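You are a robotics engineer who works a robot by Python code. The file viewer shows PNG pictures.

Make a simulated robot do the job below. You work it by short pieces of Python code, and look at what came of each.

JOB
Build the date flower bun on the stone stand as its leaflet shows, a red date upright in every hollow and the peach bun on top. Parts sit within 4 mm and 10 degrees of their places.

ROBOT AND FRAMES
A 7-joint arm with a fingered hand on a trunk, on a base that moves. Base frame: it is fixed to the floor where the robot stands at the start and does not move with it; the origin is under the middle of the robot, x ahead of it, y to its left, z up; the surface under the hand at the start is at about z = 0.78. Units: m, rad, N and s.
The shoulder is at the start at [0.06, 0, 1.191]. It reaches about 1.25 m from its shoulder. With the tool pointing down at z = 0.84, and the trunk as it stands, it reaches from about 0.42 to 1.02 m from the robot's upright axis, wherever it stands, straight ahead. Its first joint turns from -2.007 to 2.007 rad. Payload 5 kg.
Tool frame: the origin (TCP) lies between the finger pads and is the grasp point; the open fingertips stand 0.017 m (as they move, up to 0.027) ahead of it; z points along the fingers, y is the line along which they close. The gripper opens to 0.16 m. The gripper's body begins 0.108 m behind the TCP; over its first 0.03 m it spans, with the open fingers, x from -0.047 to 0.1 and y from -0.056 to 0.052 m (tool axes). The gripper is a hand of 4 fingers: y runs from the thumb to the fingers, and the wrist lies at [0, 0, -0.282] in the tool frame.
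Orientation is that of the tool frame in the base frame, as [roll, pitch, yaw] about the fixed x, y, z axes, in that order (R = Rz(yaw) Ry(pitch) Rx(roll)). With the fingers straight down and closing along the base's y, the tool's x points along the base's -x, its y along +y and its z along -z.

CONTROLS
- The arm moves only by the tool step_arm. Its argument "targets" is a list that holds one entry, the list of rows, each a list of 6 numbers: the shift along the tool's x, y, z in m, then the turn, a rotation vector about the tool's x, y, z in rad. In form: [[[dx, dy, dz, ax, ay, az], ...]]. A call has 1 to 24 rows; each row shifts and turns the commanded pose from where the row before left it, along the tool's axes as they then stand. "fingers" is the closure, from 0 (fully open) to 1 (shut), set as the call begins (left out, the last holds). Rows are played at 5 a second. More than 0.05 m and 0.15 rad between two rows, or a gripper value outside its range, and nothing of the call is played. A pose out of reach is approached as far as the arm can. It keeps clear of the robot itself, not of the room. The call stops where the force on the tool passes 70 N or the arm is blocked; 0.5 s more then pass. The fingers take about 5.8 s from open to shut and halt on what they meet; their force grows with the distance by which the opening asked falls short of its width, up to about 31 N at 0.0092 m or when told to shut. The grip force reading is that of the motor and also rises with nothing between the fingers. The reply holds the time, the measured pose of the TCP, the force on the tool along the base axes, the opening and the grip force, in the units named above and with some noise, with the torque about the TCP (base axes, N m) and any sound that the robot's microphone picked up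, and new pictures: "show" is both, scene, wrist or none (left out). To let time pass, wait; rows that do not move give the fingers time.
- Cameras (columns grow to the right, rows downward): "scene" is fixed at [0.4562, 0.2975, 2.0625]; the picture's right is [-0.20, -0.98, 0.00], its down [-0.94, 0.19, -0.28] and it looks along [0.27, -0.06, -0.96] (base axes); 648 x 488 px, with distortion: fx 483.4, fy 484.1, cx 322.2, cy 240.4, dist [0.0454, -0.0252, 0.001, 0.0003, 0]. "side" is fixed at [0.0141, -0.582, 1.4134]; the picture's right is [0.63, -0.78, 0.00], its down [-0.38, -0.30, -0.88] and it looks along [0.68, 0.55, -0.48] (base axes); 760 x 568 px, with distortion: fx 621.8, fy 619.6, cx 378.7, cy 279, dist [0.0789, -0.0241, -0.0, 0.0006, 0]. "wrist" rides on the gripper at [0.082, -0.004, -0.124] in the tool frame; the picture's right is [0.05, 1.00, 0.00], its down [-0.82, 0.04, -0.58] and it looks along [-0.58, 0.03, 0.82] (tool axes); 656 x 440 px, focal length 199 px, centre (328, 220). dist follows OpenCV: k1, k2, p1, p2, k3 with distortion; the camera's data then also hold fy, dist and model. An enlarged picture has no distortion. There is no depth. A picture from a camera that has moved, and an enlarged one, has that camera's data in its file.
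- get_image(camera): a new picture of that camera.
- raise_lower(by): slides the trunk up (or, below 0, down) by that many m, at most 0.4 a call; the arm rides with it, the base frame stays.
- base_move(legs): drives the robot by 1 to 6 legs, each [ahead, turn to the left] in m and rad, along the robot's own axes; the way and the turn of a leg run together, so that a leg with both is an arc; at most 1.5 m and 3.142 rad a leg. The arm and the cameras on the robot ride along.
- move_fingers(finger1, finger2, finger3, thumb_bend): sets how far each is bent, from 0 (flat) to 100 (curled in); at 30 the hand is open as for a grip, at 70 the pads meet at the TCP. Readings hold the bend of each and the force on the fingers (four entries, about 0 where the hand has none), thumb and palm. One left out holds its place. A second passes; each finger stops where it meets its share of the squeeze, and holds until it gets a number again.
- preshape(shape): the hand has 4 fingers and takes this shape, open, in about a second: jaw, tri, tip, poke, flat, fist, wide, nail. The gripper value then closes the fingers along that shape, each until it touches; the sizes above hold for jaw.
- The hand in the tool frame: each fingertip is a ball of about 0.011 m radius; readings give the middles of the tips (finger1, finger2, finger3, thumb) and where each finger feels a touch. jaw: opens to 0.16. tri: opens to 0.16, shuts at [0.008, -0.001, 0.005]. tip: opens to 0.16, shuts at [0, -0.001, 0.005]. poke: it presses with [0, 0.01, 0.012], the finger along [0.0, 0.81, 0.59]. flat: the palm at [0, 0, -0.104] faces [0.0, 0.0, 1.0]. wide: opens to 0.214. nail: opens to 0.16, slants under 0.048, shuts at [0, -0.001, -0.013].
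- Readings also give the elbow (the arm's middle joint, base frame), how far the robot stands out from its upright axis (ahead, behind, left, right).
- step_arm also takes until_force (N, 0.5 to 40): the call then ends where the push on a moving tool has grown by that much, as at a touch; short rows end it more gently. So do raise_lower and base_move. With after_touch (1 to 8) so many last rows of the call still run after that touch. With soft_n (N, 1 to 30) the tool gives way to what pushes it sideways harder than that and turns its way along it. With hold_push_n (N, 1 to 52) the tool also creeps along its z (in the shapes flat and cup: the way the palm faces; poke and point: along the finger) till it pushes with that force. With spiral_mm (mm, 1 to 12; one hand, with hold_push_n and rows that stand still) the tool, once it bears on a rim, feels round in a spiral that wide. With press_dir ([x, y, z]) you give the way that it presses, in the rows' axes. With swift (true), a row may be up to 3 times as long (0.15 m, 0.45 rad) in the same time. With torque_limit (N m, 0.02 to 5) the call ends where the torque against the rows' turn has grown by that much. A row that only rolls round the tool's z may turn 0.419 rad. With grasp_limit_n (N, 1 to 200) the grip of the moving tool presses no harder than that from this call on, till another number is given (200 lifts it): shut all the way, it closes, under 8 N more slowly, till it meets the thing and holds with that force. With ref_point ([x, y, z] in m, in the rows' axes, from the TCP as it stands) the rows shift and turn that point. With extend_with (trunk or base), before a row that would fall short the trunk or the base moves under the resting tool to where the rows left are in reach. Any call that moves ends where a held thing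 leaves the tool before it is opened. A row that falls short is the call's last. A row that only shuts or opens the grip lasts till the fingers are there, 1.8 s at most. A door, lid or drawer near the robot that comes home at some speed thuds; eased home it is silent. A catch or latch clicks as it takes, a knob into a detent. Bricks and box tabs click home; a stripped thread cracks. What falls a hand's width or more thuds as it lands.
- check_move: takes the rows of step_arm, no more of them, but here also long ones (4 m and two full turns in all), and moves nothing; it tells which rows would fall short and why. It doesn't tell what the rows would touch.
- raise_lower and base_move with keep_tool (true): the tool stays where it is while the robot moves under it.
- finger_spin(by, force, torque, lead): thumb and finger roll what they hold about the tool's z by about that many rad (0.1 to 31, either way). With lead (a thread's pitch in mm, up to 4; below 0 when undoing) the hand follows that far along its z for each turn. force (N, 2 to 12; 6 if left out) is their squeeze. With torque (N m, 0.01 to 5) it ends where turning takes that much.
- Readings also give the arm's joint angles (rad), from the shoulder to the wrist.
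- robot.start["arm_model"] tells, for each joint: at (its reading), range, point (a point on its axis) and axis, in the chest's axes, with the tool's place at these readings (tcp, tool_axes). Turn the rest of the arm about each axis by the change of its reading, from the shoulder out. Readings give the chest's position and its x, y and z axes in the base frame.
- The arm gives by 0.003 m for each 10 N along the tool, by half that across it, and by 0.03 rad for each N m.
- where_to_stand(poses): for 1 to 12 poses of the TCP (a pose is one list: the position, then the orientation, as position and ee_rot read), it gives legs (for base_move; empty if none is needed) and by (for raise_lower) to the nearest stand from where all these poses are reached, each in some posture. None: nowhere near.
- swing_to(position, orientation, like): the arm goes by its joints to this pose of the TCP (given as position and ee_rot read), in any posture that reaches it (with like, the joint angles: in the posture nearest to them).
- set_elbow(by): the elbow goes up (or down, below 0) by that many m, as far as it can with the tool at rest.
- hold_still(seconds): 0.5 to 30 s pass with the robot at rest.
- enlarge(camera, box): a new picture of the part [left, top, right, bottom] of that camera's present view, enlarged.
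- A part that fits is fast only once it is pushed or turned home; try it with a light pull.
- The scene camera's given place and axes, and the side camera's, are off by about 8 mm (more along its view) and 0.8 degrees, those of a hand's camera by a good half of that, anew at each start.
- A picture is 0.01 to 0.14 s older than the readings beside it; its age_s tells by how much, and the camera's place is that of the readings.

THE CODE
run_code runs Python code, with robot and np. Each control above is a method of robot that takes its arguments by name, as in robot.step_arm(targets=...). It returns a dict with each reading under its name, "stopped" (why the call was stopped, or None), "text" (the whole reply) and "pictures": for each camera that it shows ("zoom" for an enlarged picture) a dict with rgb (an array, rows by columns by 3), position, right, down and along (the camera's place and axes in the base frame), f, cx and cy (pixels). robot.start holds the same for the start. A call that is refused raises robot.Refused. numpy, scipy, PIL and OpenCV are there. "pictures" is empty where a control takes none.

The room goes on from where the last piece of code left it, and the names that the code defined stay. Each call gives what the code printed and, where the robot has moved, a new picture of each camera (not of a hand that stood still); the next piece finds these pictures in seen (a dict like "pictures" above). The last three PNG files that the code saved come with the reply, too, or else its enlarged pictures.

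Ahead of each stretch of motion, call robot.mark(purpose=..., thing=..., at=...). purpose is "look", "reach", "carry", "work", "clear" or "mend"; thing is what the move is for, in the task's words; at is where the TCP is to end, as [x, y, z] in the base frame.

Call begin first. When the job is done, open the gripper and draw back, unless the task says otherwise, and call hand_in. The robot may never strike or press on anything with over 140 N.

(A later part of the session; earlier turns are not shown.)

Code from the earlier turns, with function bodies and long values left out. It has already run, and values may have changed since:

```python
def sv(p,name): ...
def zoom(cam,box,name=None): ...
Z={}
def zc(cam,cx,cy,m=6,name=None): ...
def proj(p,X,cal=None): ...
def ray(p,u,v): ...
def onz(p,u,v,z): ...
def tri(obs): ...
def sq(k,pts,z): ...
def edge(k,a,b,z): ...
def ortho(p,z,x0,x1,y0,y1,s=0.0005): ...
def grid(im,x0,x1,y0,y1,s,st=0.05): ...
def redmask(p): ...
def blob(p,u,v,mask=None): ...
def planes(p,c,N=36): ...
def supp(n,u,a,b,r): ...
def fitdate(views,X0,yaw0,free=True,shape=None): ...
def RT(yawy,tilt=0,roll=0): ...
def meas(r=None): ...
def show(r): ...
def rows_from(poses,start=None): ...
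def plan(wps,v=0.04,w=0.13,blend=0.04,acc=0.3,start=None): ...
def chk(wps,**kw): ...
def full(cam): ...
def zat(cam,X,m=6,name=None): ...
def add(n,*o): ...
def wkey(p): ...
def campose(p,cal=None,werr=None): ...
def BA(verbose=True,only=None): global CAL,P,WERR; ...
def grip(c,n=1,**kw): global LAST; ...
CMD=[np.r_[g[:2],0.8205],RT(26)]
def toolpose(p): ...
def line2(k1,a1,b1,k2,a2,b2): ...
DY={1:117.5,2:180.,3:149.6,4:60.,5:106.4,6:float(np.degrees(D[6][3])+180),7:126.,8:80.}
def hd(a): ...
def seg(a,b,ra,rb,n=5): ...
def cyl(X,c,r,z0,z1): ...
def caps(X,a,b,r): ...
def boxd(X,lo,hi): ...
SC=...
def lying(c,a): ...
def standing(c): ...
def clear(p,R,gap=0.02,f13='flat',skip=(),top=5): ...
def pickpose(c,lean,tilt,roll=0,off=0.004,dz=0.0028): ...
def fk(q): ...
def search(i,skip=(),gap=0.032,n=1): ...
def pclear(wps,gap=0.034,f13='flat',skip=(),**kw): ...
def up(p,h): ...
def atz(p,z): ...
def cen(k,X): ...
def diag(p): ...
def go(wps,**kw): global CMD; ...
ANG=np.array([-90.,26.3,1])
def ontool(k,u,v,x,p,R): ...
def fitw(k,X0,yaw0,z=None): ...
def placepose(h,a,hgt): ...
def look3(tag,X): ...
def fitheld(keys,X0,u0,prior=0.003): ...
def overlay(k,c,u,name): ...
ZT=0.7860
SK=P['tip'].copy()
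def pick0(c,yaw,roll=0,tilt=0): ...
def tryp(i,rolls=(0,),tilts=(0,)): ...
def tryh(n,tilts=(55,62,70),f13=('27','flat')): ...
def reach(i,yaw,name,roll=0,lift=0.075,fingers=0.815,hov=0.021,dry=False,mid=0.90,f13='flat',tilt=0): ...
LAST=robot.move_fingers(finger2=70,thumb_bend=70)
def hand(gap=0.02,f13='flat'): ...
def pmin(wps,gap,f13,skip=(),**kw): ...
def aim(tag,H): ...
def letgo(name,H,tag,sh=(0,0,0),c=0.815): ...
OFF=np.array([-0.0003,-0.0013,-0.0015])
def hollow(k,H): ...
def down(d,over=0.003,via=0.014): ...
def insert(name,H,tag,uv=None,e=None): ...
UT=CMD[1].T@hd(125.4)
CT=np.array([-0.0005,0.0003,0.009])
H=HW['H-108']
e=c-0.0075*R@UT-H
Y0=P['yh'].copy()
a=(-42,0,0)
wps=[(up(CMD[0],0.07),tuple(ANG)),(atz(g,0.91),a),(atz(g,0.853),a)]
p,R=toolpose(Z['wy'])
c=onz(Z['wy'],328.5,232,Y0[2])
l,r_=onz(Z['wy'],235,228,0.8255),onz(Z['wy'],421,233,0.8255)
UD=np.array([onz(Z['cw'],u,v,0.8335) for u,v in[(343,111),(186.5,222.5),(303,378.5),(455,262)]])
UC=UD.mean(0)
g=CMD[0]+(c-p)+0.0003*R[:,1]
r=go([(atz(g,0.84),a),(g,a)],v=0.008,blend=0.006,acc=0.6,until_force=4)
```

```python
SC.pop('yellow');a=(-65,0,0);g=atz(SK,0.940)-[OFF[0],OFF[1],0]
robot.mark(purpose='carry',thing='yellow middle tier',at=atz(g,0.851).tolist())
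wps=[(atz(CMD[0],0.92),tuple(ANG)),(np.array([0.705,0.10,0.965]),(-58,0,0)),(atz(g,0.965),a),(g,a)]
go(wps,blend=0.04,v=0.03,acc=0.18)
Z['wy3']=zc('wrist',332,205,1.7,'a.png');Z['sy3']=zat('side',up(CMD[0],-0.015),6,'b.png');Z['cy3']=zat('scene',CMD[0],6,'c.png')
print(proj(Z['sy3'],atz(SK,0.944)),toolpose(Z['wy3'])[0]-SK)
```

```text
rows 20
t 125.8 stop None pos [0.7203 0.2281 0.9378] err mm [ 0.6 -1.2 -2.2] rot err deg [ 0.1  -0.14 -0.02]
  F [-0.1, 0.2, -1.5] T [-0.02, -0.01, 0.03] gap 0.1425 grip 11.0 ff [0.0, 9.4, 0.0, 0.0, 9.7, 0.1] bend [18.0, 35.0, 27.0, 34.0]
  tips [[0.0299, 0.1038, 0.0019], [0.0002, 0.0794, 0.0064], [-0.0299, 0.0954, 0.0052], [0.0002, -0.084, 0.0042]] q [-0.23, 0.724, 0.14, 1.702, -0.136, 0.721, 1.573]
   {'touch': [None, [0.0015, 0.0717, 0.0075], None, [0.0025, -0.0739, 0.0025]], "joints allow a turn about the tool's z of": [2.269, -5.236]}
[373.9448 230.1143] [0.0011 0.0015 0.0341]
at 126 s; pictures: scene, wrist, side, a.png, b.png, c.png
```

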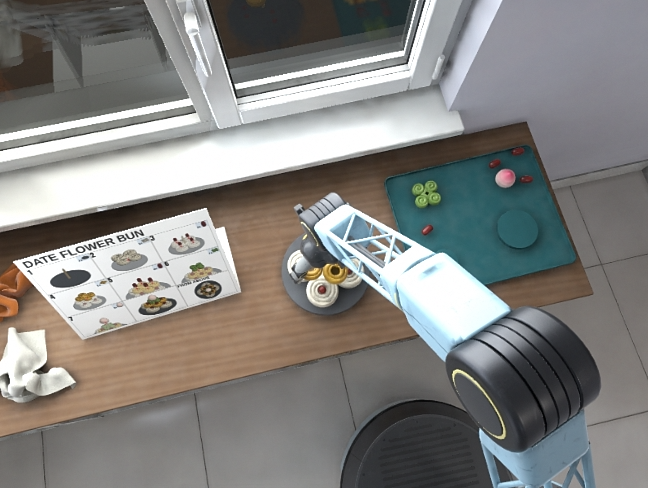

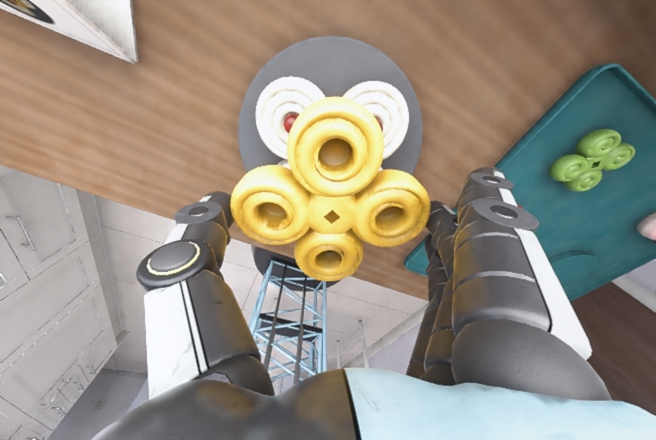

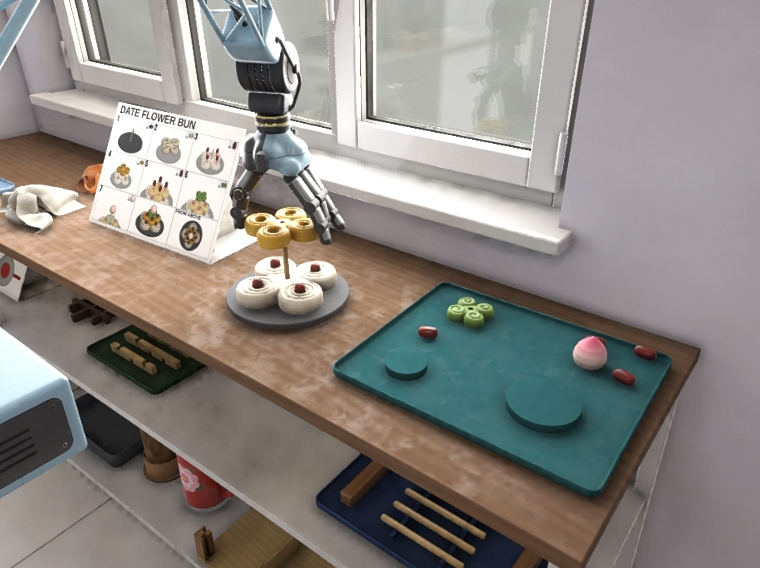

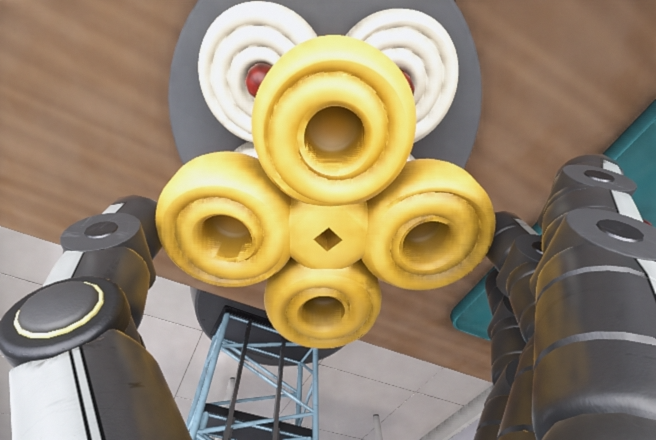

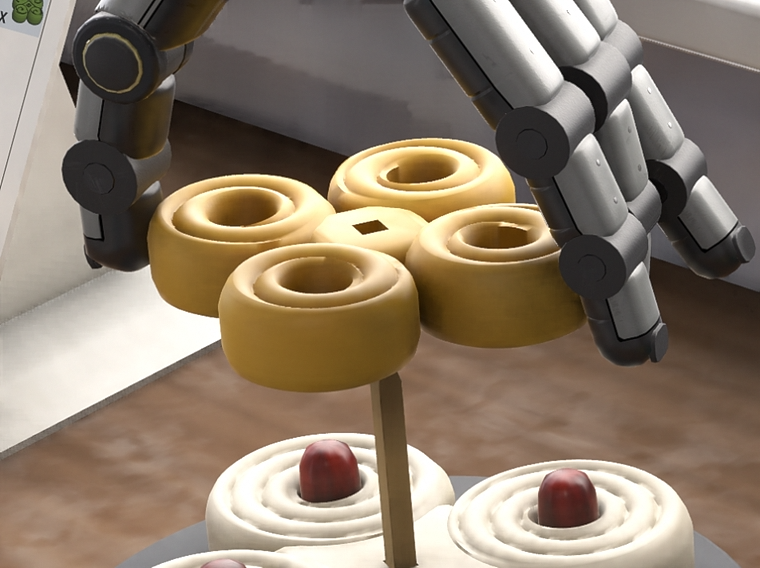

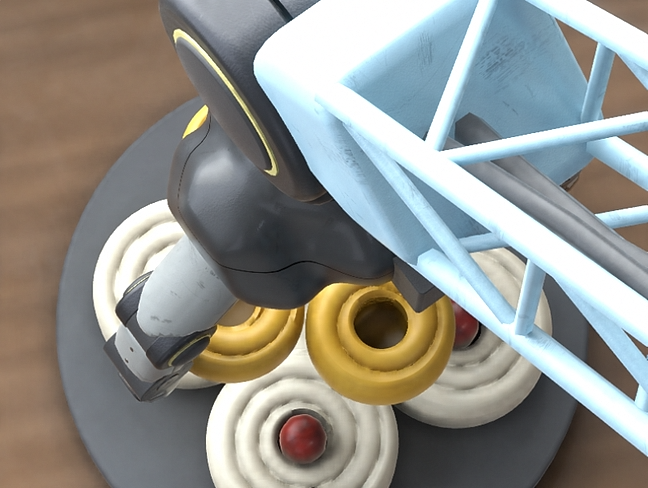

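```python
h1=tri([('wy3',328,238),('sy3',370.5,227)]);ho=tri([('cy3',381,324),('sy3',319,274)]);h2=ho+0.0425*hd(25.4)
print(h1-SK,h2-SK,ho)
l,r_=onz(Z['wy3'],229,236,h1[2]+.0012),onz(Z['wy3'],426,241,h1[2]+.0012);print('lobe line',np.degrees(np.arctan2(*(r_-l)[1::-1])))
e=(h1+h2)/2-SK;g=CMD[0]-[e[0],e[1],0]
if np.hypot(e[0],e[1])<0.004:
    r=go([(atz(g,0.934),a),(atz(g,0.846),a)],v=0.008,blend=0.002,acc=0.5,until_force=4)
Z['sy4']=zat('side',atz(SK,.85),6,'b.png');Z['wy4']=zc('wrist',332,205,1.7,'a.png')
```

```text
[0.0024 0.0032 0.039 ] [0.0012 0.0034 0.0418] [0.6822 0.2132 0.9461]
lobe line -64.35147103569497
time_s: 130.6
position: [0.7187, 0.2268, 0.8465]
ee_rot: [3.14, -0.006, 0.435]
wrist_force: [-0.1, -0.3, 0.2]
wrist_torque: [-0.06, -0.07, -0.02]
finger_gap: 0.1424
grip_force: 10.5
shape: tip
bend: [18.0, 35.0, 27.0, 34.0]
finger forces: [0.0, 9.9, 0.1, 0.1, 9.8, 0.0]
fingertips: [[0.0299, 0.1038, 0.0019], [0.0002, 0.0794, 0.0064], [-0.0299, 0.0954, 0.0052], [0.0002, -0.084, 0.0042]]
touch: [-, [0.0025, 0.0721, 0.0071], -, [0.0022, -0.0737, 0.0029]]
joint angles: [-0.255, 0.852, 0.103, 1.703, -0.141, 0.588, 1.576]
elbow: [0.4476, 0.1056, 1.4892]
joints allow a turn about the tool's z of: [2.269, -5.236]
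trunk travel left (down, up): [-0.546, 0.444]
robot x, y, heading: [0.0004, -0.0018, -0.003]
stands out: [0.817, 0.31, 0.35, 0.35]
chest position: [0.0004, 0.0004, 1.1915]
chest axes: [[1.0, 0.0, 0.0], [0.0, 1.0, -0.0001], [0.0, 0.0001, 1.0]]
stopped in row 13: the force on the tool changed by as much as was asked; the commanded pose now lies on the row's line, as far along as the tool got
at 131 s; pictures: scene, wrist, side, b.png, a.png
```

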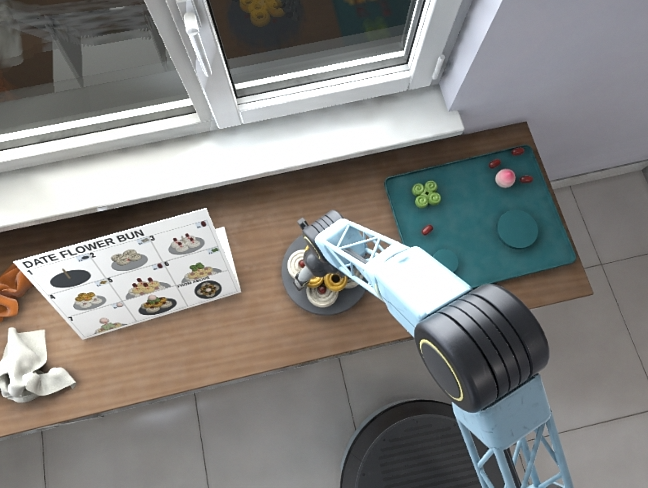

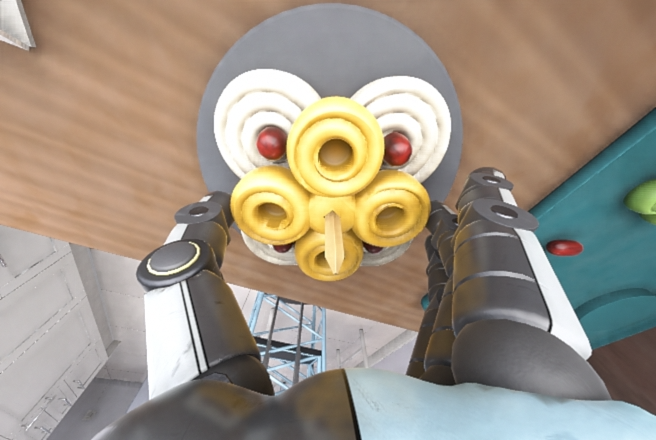

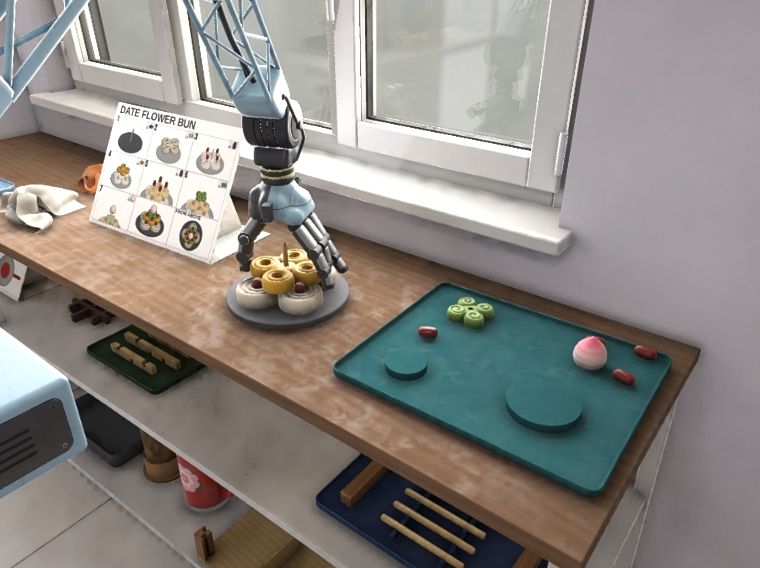

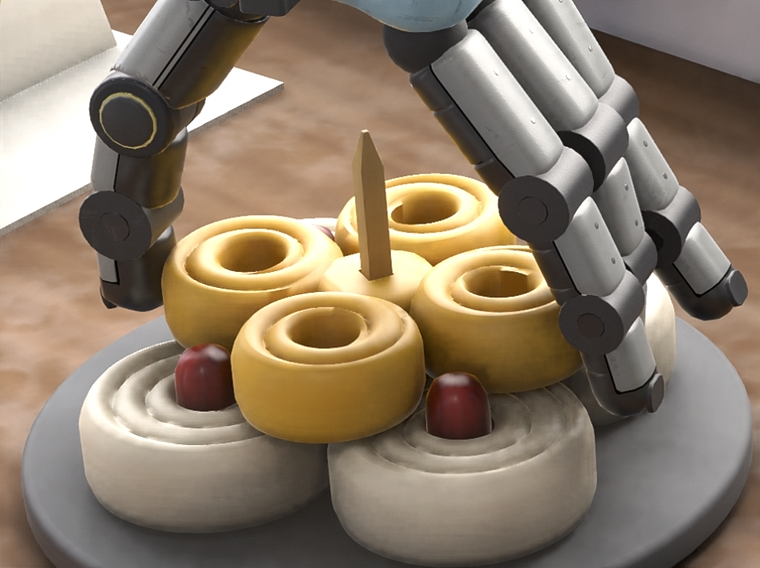

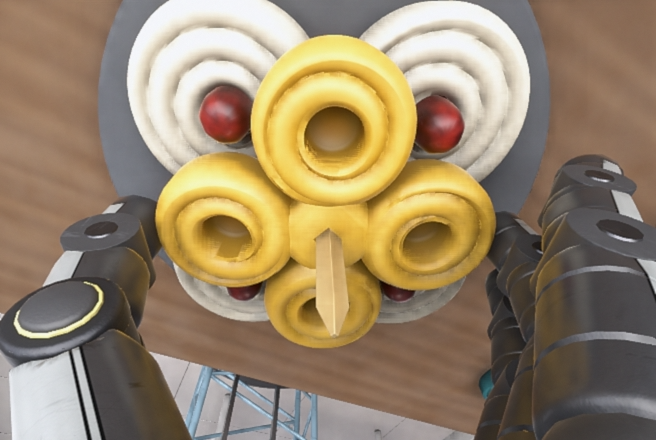

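```python
YH={}
for ang in(25,115,-155,-65): YH[ang]=atz(SK+0.0425*hd(ang+0.5),0.854);P['Y%d'%ang]=YH[ang]
SC['yel2']=lambda X:np.min([cyl(X,h,.027,.83,.8505)-.004 for h in YH.values()]+[cyl(X,SK,.02,.8,.853)],0)
SC['ped2']=lambda X:cyl(X,[.681,-.09],.034,.7,ZT+.011)
def tryh(n,tilts=(55,62,70),extra=()):
    for e_ in extra: SC['t%d'%e_]=standing(up(YH[e_],-0.003))
    for lean in range(-270,-20,10):
        s='';best=-99
        for tilt in tilts:
            a=(lean+90,-tilt,0);p=placepose(P[n],a,-0.005)
            c=min([x for ff,gp in(('27',.017),('flat',.029)) for x in clear(p,RT(*a),gp,ff,top=8) if not(x[2] in('yel2',) and x[1] in('f2tip','thtip','f2','th'))])
            s+='%6.1f %-5s %-6s|'%c;best=max(best,c[0])
        if best>3: print(n,'lean %4d'%lean,s)
    for e_ in extra: SC.pop('t%d'%e_)
tryh('Y25');tryh('Y115',extra=[25]);tryh('Y-65',extra=[25,115]);tryh('Y-155',extra=[25,115,-65])
for i in(1,8): tryp(i,rolls=(1.5,))
```

```text
Y25 lean -160    4.3 f3    yel2  |   1.2 f3    yel2  |  -2.3 f3    yel2  |
Y25 lean -150    9.2 f3    yel2  |   5.3 f3    yel2  |   0.9 f3    yel2  |
Y25 lean -140   10.6 th    skewer|   9.2 th    skewer|   5.8 f3    yel2  |
Y25 lean -130    3.3 th    skewer|   1.8 th    skewer|   0.8 th    skewer|
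Y25 lean  -30    3.4 thtip skewer|   1.3 wrist sill  | -36.2 wrist sill  |
Y115 lean -270   14.4 thtip t25   |  15.0 thtip t25   |  15.5 body  leaf  |
Y115 lean -260   15.9 thtip t25   |  15.5 f3    white |  13.4 f3    white |
Y115 lean -250   14.2 f3    white |  12.3 f3    white |  10.3 f3    white |
Y115 lean -240   12.6 f3    white |  10.8 f3    white |   8.9 f3    white |
Y115 lean -230   12.5 f3    white |  10.9 f3    white |   9.3 f3    white |
Y115 lean -220   14.0 f3    white |  12.6 f3    white |  11.4 f3    white |
Y115 lean -210    6.3 f3    yel2  |   5.2 f3    yel2  |   3.9 f3    yel2  |
Y115 lean  -70    4.3 f3    yel2  |   1.2 f3    yel2  |  -3.6 f2    t25   |
Y115 lean  -60    9.2 f3    yel2  |   5.3 f3    yel2  |   0.4 f2    t25   |
Y115 lean  -50   10.6 th    skewer|   9.2 th    skewer|   5.8 f3    yel2  |
Y115 lean  -40    3.3 th    skewer|   1.8 th    skewer|   0.8 th    skewer|
Y-65 lean -250    4.3 f3    yel2  |   1.2 f3    yel2  |  -2.3 f3    yel2  |
Y-65 lean -240    5.8 th    t25   |   1.4 th    t25   |  -3.7 th    t25   |
Y-65 lean -230    4.8 th    t25   |   1.3 th    t25   |  -2.6 th    t25   |
Y-65 lean -220    3.3 th    skewer|   1.8 th    skewer|   0.8 th    skewer|
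Y-65 lean -120    3.4 thtip skewer|   4.3 thtip skewer|   5.6 thtip skewer|
Y-65 lean -110    8.0 thtip skewer|   9.0 thtip skewer|  10.5 thtip skewer|
Y-65 lean -100   12.8 thtip skewer|  13.8 thtip skewer|  15.3 thtip skewer|
Y-65 lean  -90   17.5 thtip skewer|  18.5 thtip skewer|  17.5 th    u-108 |
Y-65 lean  -80   17.9 thtip u-108 |  16.7 f3    white |  14.6 f3    white |
Y-65 lean  -70   15.2 f3    white |  13.3 f3    white |  11.3 f3    white |
Y-65 lean  -60   13.3 f3    white |  11.5 f3    white |   9.7 f3    white |
Y-65 lean  -50   13.0 f3    white |  11.3 f3    white |   9.7 f3    white |
Y-65 lean  -40   14.3 f3    white |  12.8 f3    white | -15.4 wrist sill  |
Y-65 lean  -30    6.3 f3    yel2  |   5.2 f3    yel2  | -32.7 wrist sill  |
Y-155 lean -210    3.4 thtip skewer|   4.3 thtip skewer|   5.6 thtip skewer|
Y-155 lean -200    8.0 thtip skewer|   9.0 thtip skewer|   9.9 th    t115  |
Y-155 lean -190   12.4 thtip t115  |  12.7 thtip t115  |  13.1 thtip t115  |
Y-155 lean -180   14.4 thtip t115  |  15.0 thtip t115  |  15.7 thtip t115  |
Y-155 lean -170   15.9 thtip t115  |  16.9 thtip t115  |  15.0 f3    white |
Y-155 lean -160   15.7 f3    white |  13.8 f3    white |  11.9 f3    white |
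Y-155 lean -150   13.9 f3    white |  12.1 f3    white |  10.4 f3    white |
Y-155 lean -140   13.7 f3    white |  12.1 f3    white |  10.5 f3    white |
Y-155 lean -130   14.8 f3    yel2  |  13.6 f3    white |  12.1 f3    yel2  |
Y-155 lean -120    6.3 f3    yel2  |   5.2 f3    yel2  |   3.9 f3    yel2  |
1 [28.  0.  2.] open [(10.8, 'f3', 'green'), (17.4, 'f1', 'rimL'), (22.3, 'f2', 'green')] shut [(-1.4, 'f3', 'green'), (1.1, 'f1', 'rimL'), (25.2, 'f2', 'green')]
1 [-152.    0.    2.] open [(13.0, 'f3', 'ped2'), (18.2, 'f2', 'ped2'), (25.5, 'th', 'green')] shut [(-3.6, 'f3', 'ped2'), (11.4, 'f1', 'ped2'), (21.9, 'f2', 'ped2')]
8 [-10.   0.   2.] open [(23.4, 'f1', 'rimB'), (23.7, 'f3', 'rimB'), (24.4, 'f3', 'rimR')] shut [(-1.5, 'f1', 'd6'), (-1.5, 'f1', 'rimB'), (-1.4, 'f3', 'rimR')]
8 [-190.    0.    2.] open [(13.0, 'f3', 'ped'), (24.2, 'f1', 'ped'), (28.6, 'thtip', 'rimR')] shut [(-3.6, 'f3', 'ped'), (23.0, 'f1', 'ped'), (27.3, 'f1', 'rimR')]
at 131 s; pictures: none, as the robot has not moved
```

```python
robot.mark(purpose='clear',thing='yellow middle tier',at=atz(CMD[0],0.97).tolist())
grip(0.0)
for roll,tilt in[(1.5,0),(2.5,0),(2,3),(2.5,4)]:
    p,a=pick0(P['d1'],27.5,roll,tilt);print(a,clear(p,RT(*a),.017,'27',skip=['tray','table','d1'],top=3))
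p,a=pick0(P['d1'],27.5,2,3);hv=up(p,0.022)-OFF
wps=[(atz(CMD[0],0.985),tuple(ANG)),(np.array([0.745,0.06,0.96]),(-15,0,0)),(atz(hv,0.89),a),(hv,a)]
m=min(pmin(wps,.16,'flat',blend=0.04,skip=['white','yel2','ped2','green']),pmin(wps,.03,'flat',blend=0.04,skip=['white','yel2','skewer','u72','u162','u-18','u-108']));chk(wps)
if m>8 and LAST['finger_gap']>0.155:
    robot.mark(purpose='reach',thing='fifth red date',at=p.tolist())
    go([(up(CMD[0],0.03),tuple(ANG))],v=0.03,acc=0.5,quiet=True)
    go(wps,blend=0.04,fingers=0.82,acc=0.35,v=0.026,w=0.12)
    Z['wp']=zc('wrist',332,205,3.2,'a.png')
    d,yw=fitw('wp',P['d1'],DY[1])
    Z['sY']=zat('side',atz(SK,.85),6,'b.png');Z['cY']=zat('scene',atz(SK,.85),7,'c.png')
```

```text
t 132.3 stop None pos [0.7189 0.2269 0.8462] err mm [ 1.   0.9 -1.8] rot err deg [ 0.18 -0.17 -0.08]
  F [0.1, 0.4, 0.0] T [0.03, 0.0, -0.03] gap 0.1597 grip 0.1 ff [0.0, 0.0, 0.0, 0.0, 0.0, 0.0] bend [3.0, 30.0, 2.0, 30.0]
  tips [[0.0303, 0.121, -0.012], [0.0003, 0.0911, 0.0059], [-0.0306, 0.1231, -0.014], [0.0001, -0.0925, 0.0039]] q [-0.251, 0.852, 0.106, 1.703, -0.14, 0.588, 1.573]
   {'mean force': [-0.03, -0.27, 0.18], "joints allow a turn about the tool's z of": [2.269, -5.236]}
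(27.5, 0, 1.5) [(-1.4, 'f3', 'green'), (1.1, 'f1', 'rimL'), (25.2, 'f2', 'green')]
(27.5, 0, 2.5) [(-1.2, 'f3', 'green'), (3.3, 'f1', 'rimL'), (25.8, 'f2', 'green')]
(27.5, 3, 2) [(-0.7, 'f3', 'green'), (0.9, 'f1', 'rimL'), (26.3, 'f2', 'green')]
(27.5, 4, 2.5) [(-0.1, 'f3', 'green'), (1.6, 'f1', 'rimL'), (26.9, 'f2', 'green')]
[(21.2, 'thtip', 'tray'), (26.6, 'f2tip', 'tray'), (28.2, 'thtip', 'table'), (33.6, 'f2tip', 'table'), (34.8, 'f2tip', 'rimL'), (35.4, 'th', 'tray')]
[(16.3, 'f2tip', 'd1'), (17.3, 'thtip', 'd1'), (23.5, 'thtip', 'tray'), (24.3, 'f2tip', 'tray'), (28.8, 'th', 'd1'), (29.1, 'f2', 'd1')]
19 every row is in reach
fingertips at the last pose, as now bent (base frame): [[0.87, 0.015, 0.842], [0.858, -0.026, 0.826], [0.899, -0.037, 0.849], [0.695, -0.111, 0.821]]
rows 21
t 138.1 stop None pos [ 0.7775 -0.0659  0.8285] err mm [ 0.6  0.8 -1.4] rot err deg [ 0.11 -0.05  0.01]
  F [0.0, 0.4, -0.2] T [0.0, -0.03, 0.0] gap 0.0293 grip 0.1 ff [0.0, 0.0, 0.0, 0.1, 0.1, 0.1] bend [1.0, 63.0, 1.0, 62.0]
  tips [[0.0299, 0.1245, -0.0151], [0.0002, 0.0246, 0.005], [-0.0296, 0.1246, -0.0154], [0.0, -0.0271, 0.0043]] q [0.356, 0.935, 0.386, 1.669, -0.607, 0.604, -0.098]
   {"joints allow a turn about the tool's z of": [4.363, -3.316]}
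wp [ 0.7766 -0.0699  0.7956] yaw 117.9 grow -0.09 rms 0.16
  from tcp [-0.001  -0.0029 -0.0335] tool [-0.0006 -0.0033  0.0335] tcp-cmd [ 0.0007 -0.0002 -0.0008]
at 138 s; pictures: scene, wrist, side, a.png, b.png, c.png
```

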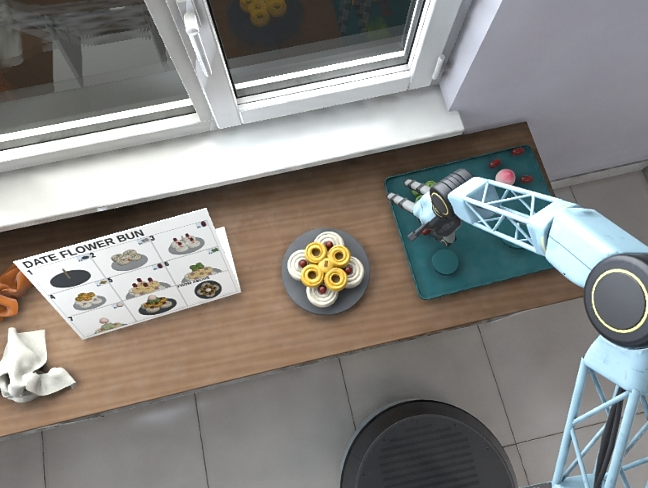

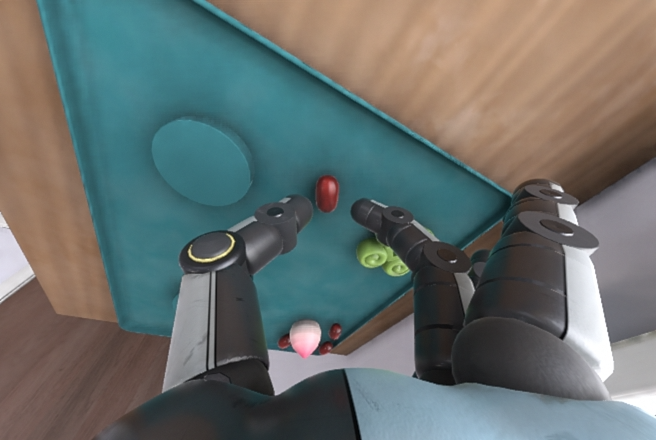

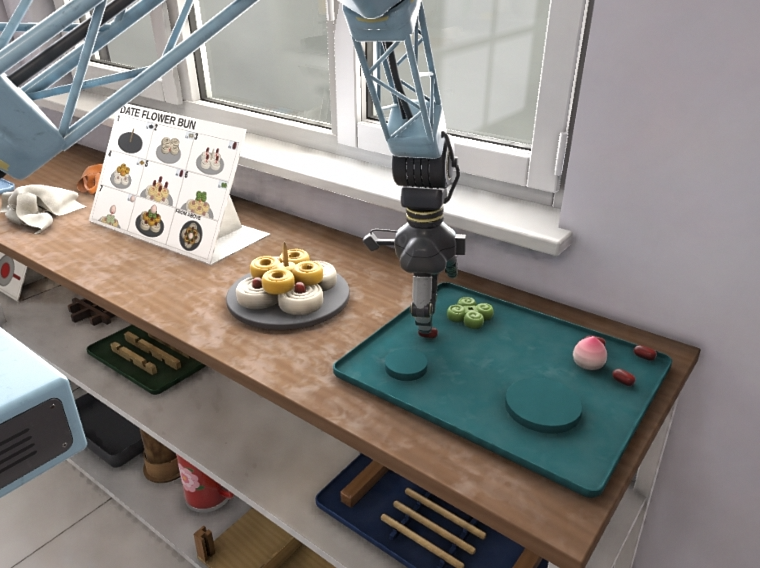

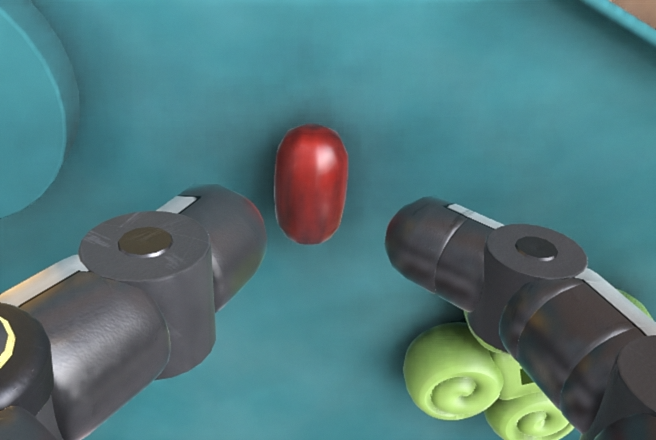

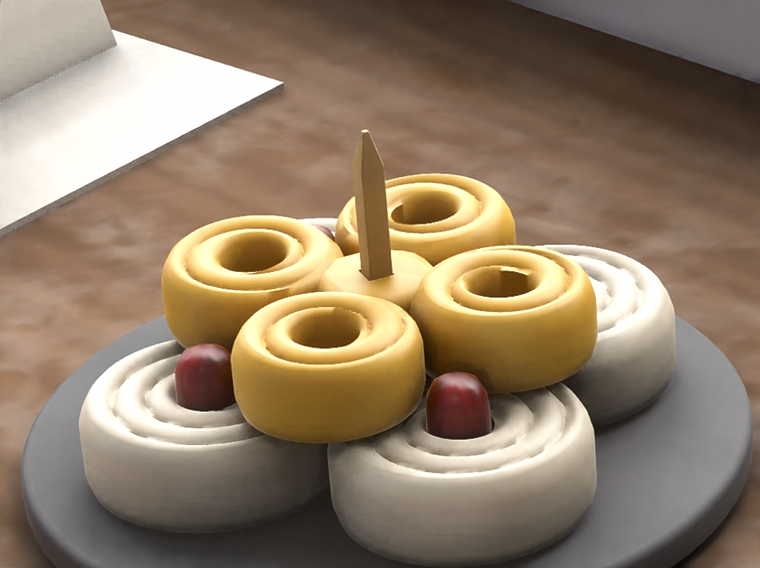

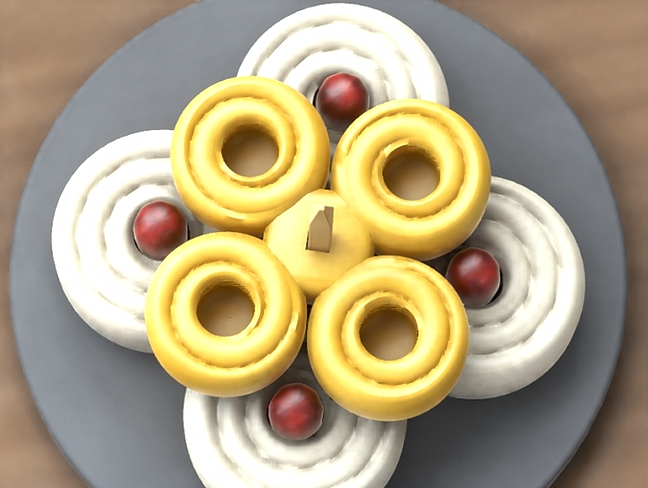

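```python
for ang,s_,c_ in[(25,(426,208),(250,151)),(115,(252,252),(226,309)),(-155,(328,327),(388.5,332)),(-65,(502,281),(411.5,174))]:
    X=tri([('sY',*s_),('cY',*c_)]);YH[ang]=onz(Z['cY'],*c_,0.8545);print(ang,X,YH[ang],np.degrees(np.arctan2(*(YH[ang]-SK)[1::-1])))
if down(d):
    r=grip(0.96,n=3,grasp_limit_n=5,hold_push_n=3)
Z['wg']=zc('wrist',332,210,6,'a.png');Z['sg']=zat('side',up(CMD[0],0.01)+[.05,0,0],4,'b.png')
```

```text
25 [0.7581 0.2467 0.8554] [0.7576 0.2471 0.8545] 26.536142992711145
115 [0.7003 0.2672 0.8555] [0.7004 0.2673 0.8545] 115.88090908913462
-155 [0.6806 0.21   0.8554] [0.6803 0.2103 0.8545] -155.55255141125303
-65 [0.7374 0.1896 0.8554] [0.7373 0.1898 0.8545] -64.93896690698526
time_s: 140.1
position: [0.7765, -0.0704, 0.8047]
ee_rot: [3.109, 0.05, 2.048]
wrist_force: [0.0, -0.3, 1.9]
wrist_torque: [-0.03, 0.05, 0.02]
finger_gap: 0.0283
grip_force: 0.1
shape: tip
bend: [1.0, 63.0, 1.0, 63.0]
finger forces: [0.0, 0.0, 0.0, 0.0, 2.1, 0.1]
fingertips: [[0.0299, 0.1245, -0.0151], [0.0002, 0.0246, 0.005], [-0.0296, 0.1246, -0.0154], [0.0, -0.0271, 0.0043]]
touch: [-, -, -, [0.0077, -0.0305, 0.0194]]
joint angles: [0.347, 0.967, 0.365, 1.662, -0.616, 0.574, -0.093]
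elbow: [0.4729, -0.1322, 1.4417]
joints allow a turn about the tool's z of: [4.363, -3.316]
trunk travel left (down, up): [-0.547, 0.443]
robot x, y, heading: [0.0004, -0.0018, -0.003]
stands out: [0.918, 0.31, 0.35, 0.35]
chest position: [0.0004, 0.0002, 1.1921]
chest axes: [[1.0, 0.0, -0.0001], [0.0, 1.0, 0.0], [0.0001, 0.0, 1.0]]
stopped in row 7: the force on the tool changed by as much as was asked; the commanded pose now lies on the row's line, as far along as the tool got
left to go [ 0.   0.  -4.1]
t 142.0 stop None pos [ 0.7763 -0.0705  0.8042] err mm [ 0.5 -2.2 -2. ] rot err deg [ 0.06  0.18 -0.06]
  F [0.1, 0.3, 1.6] T [0.0, 0.05, -0.03] gap 0.0177 grip 5.2 ff [0.4, 3.9, 0.0, 0.0, 6.0, 0.0] bend [22.0, 67.0, 21.0, 66.0]
  tips [[0.0293, 0.1005, 0.0008], [0.0001, 0.0172, 0.0053], [-0.0299, 0.1008, 0.0016], [-0.0003, -0.0198, 0.0036]] q [0.347, 0.969, 0.365, 1.662, -0.616, 0.574, -0.093]
   {'mean force': [-0.41, -0.1, 3.42], 'touch': [[0.0343, 0.1013, 0.0106], [-0.0001, 0.0093, 0.0077], None, [0.0035, -0.0151, 0.0111]], "joints allow a turn about the tool's z of": [4.363, -3.316]}
at 142 s; pictures: scene, wrist, side, a.png, b.png
```

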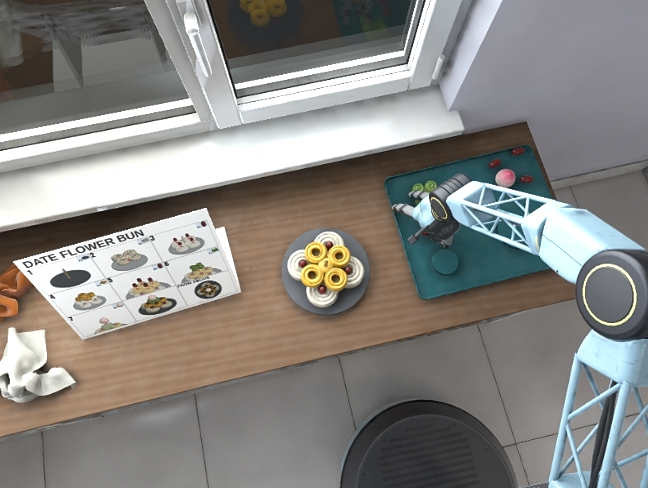

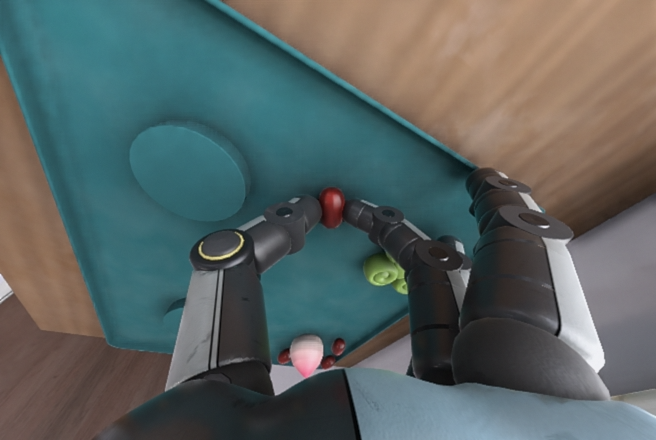

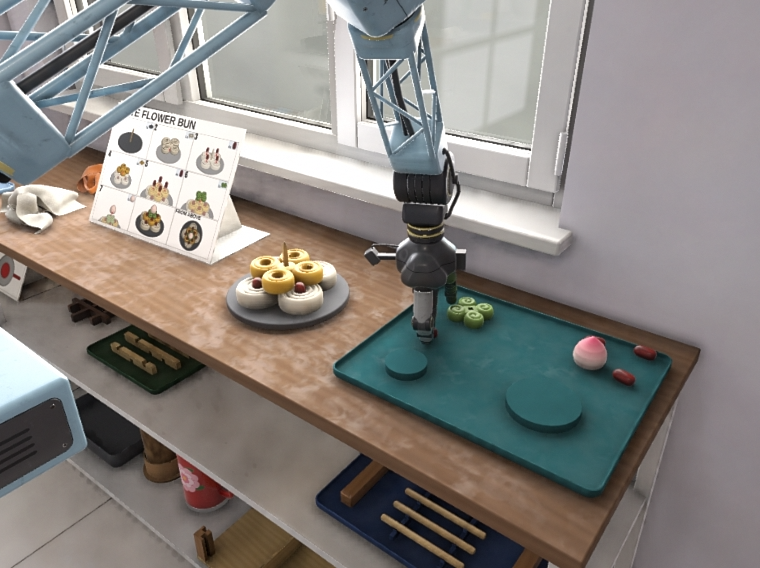

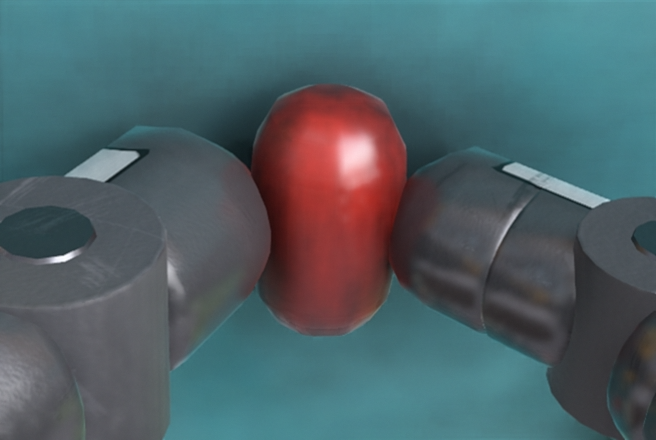

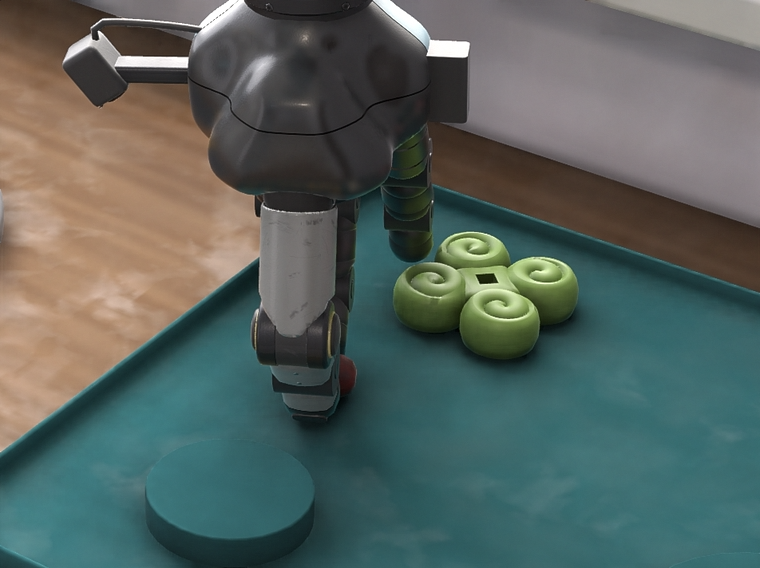

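```python
for k in YH: YH[k]=atz(YH[k],0.855)+[0.0002,-0.0001,0]
SC.pop('d1');UT=CMD[1].T@hd(117.9);CT=np.array([0.0003,0.0,0.009]);OFF=np.array([-0.0004,-0.0005,-0.002])
H=YH[25];a=(-53,-64,0);q=placepose(H,a,0.015)-OFF
print(clear(placepose(H,a,-0.005),RT(*a),0.017,'27',top=8))
A0=tuple(ANG)
wps=[(atz(CMD[0],0.91),A0),(np.array([0.76,0.10,0.975]),(-25,-40,0)),(atz(q,0.975),a),(q,a)]
m=pmin(wps,.017,'27',blend=0.04,skip=['tray','table']);chk(wps)
if m>8:
    robot.mark(purpose='carry',thing='fifth red date',at=placepose(H,a,-0.004).tolist())
    go(wps,blend=0.04,v=0.036,w=0.125,acc=0.2)
    aim('24',H)
```

```text
[(0.2, 'f2tip', 'yel2'), (0.6, 'thtip', 'yel2'), (4.5, 'f2', 'yel2'), (6.2, 'th', 'yel2'), (7.5, 'f3', 'yel2'), (11.3, 'f3', 'white'), (11.4, 'th', 'skewer'), (18.5, 'thtip', 'u72')]
[(12.3, 'th', 'skewer'), (22.2, 'f2tip', 'yel2'), (22.6, 'thtip', 'yel2'), (22.7, 'f3', 'yel2'), (26.1, 'thtip', 'skewer'), (26.4, 'f2', 'yel2')]
20 every row is in reach
fingertips at the last pose, as now bent (base frame): [[0.826, 0.171, 0.916], [0.767, 0.232, 0.887], [0.805, 0.155, 0.862], [0.744, 0.261, 0.888]]
rows 23
t 147.1 stop None pos [0.7513 0.242  0.8893] err mm [-2.7 -2.4 -3. ] rot err deg [-0.11 -0.01  0.11]
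  F [0.5, 0.5, -0.9] T [-0.02, -0.02, -0.02] gap 0.0176 grip 5.2 ff [0.1, 3.7, 0.0, 0.0, 3.7, 0.0] bend [23.0, 67.0, 23.0, 66.0]
  tips [[0.0296, 0.0997, 0.0017], [0.0001, 0.0172, 0.0053], [-0.0299, 0.1, 0.0021], [-0.0003, -0.0198, 0.0036]] q [0.728, 1.429, 1.061, 2.161, -0.047, -0.7, 0.251]
   {'touch': [None, [-0.0004, 0.0083, 0.0078], None, [0.0002, -0.0107, 0.0075]], "joints allow a turn about the tool's z of": [1.047, -5.934]}
tcp-cmd [-0.0033 -0.0019 -0.003 ]
date box [217.5  12.5] [398.5 206.5] expected centre [329.1959 151.5451] hollow expected [322.2108 238.4559]
low end - hollow (by readings) [-0.0029 -0.0013  0.0237]
w [329.1959 151.5451]
s [371.5752 253.6326]
c [318.0406 234.9123]
at 147 s; pictures: scene, wrist, side, a.png, b.png, c.png
```

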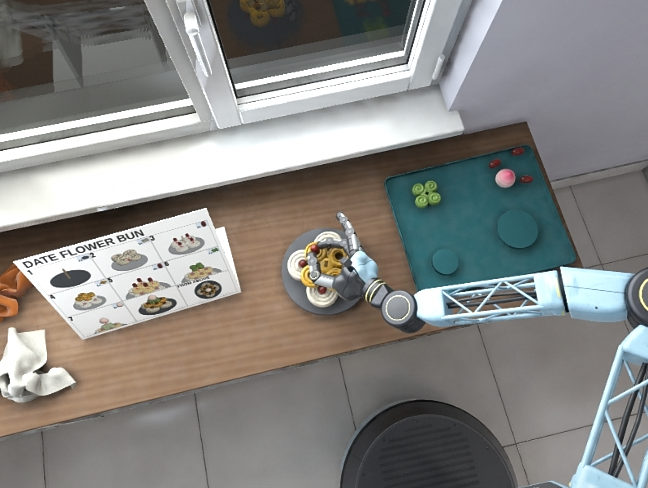

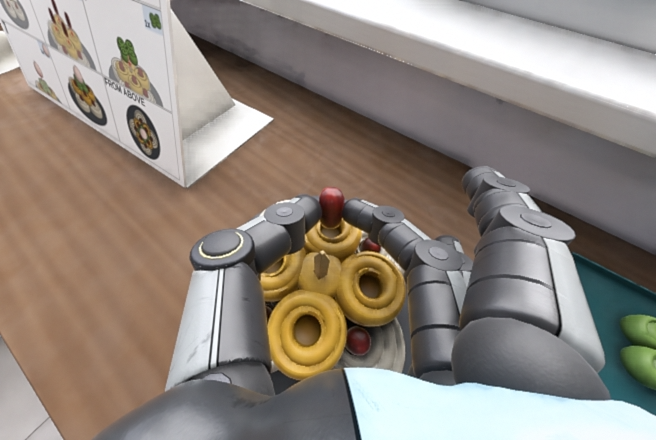

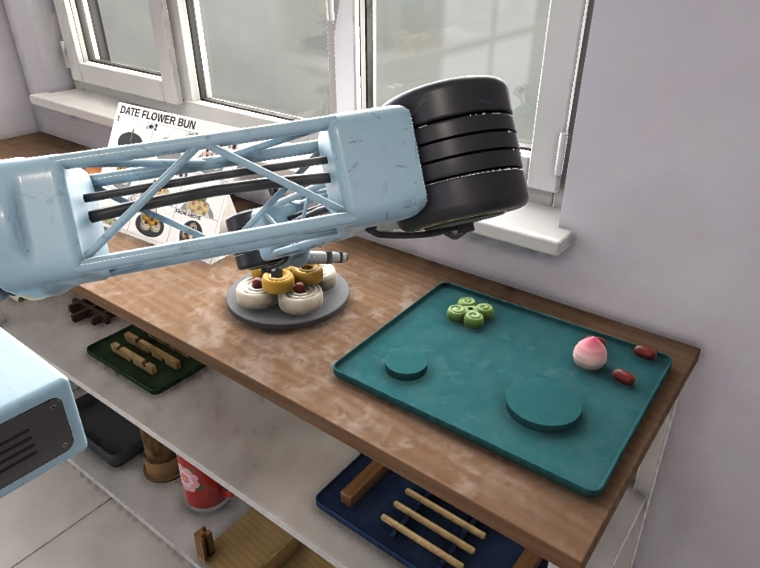

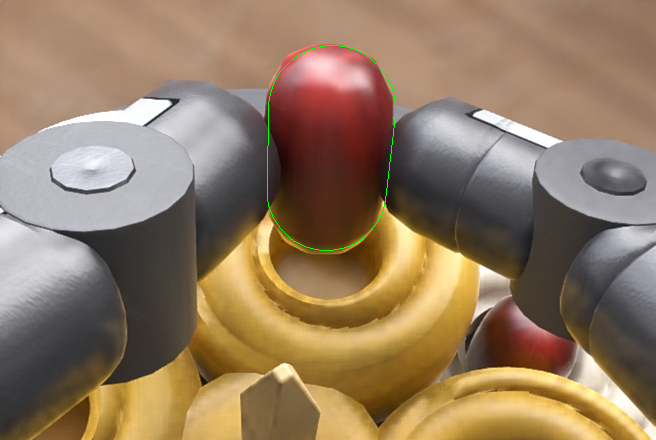

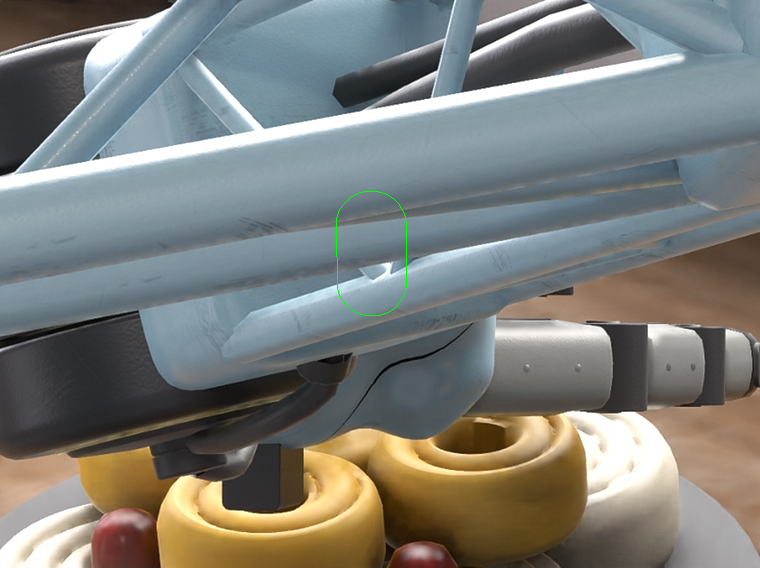

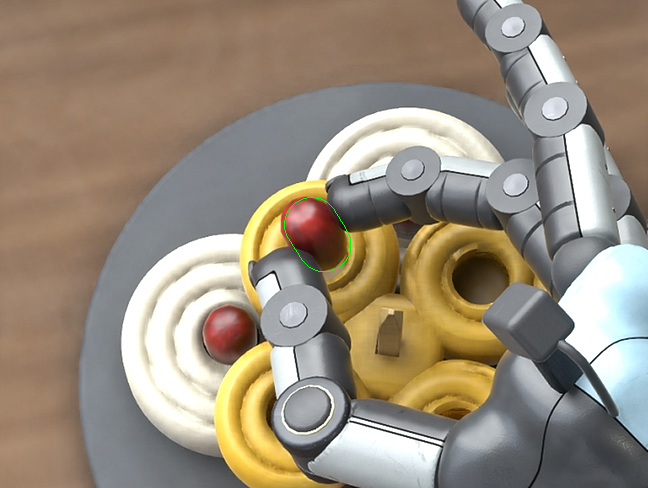

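```python
if insert('fifth red date',H,'24',(315,234.5)): letgo('fifth red date',H,'25',c=0.82,sh=(0,0,0.001))
else: look3('25',up(H,0.01))
```

```text
off [-0.0025 -0.0003  0.0237]
time_s: 148.8
position: [0.7545, 0.2426, 0.8703]
ee_rot: [-3.14, -1.116, 0.649]
wrist_force: [-0.3, 1.3, 0.9]
wrist_torque: [0.04, -0.02, 0.01]
finger_gap: 0.0174
grip_force: 4.8
shape: tip
bend: [23.0, 67.0, 23.0, 66.0]
finger forces: [0.0, 3.8, 0.0, 0.0, 4.8, 0.1]
fingertips: [[0.0296, 0.0997, 0.0017], [0.0001, 0.0172, 0.0053], [-0.0299, 0.1, 0.0021], [-0.0003, -0.0198, 0.0036]]
touch: [-, [0.0006, 0.0088, 0.008], -, [-0.001, -0.0131, 0.0107]]
joint angles: [0.723, 1.463, 1.044, 2.136, -0.077, -0.696, 0.251]
elbow: [0.459, -0.3016, 1.2254]
joints allow a turn about the tool's z of: [1.047, -5.934]
trunk travel left (down, up): [-0.546, 0.444]
robot x, y, heading: [0.0004, -0.0018, -0.003]
stands out: [0.844, 0.31, 0.35, 0.394]
chest position: [0.0004, 0.0002, 1.1918]
chest axes: [[1.0, 0.0, 0.0], [0.0, 1.0, 0.0], [0.0, 0.0, 1.0]]
stopped in row 5: the force on the tool changed by as much as was asked; the commanded pose now lies on the row's line, as far along as the tool got
left 0.0007545524123429015
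rows 5
t 150.3 stop None pos [0.7557 0.242  0.8731] err mm [-0.3 -2.3 -0.7] rot err deg [-0.07  0.02  0.22]
  F [0.2, -0.6, 0.3] T [0.01, -0.01, 0.0] gap 0.0293 grip 0.2 ff [0.0, 0.0, 0.0, 0.1, 0.1, 0.1] bend [6.0, 63.0, 4.0, 63.0]
  tips [[0.03, 0.1199, -0.0111], [-0.0001, 0.0243, 0.0052], [-0.0298, 0.1221, -0.0125], [0.0002, -0.0273, 0.0037]] q [0.724, 1.459, 1.045, 2.14, -0.075, -0.696, 0.251]
   {'mean force': [0.15, 0.16, -0.11], "joints allow a turn about the tool's z of": [1.047, -5.934]}
tcp-cmd [-0.0012 -0.001  -0.0024]
at 150 s; pictures: scene, wrist, side, a.png, b.png, c.png
```

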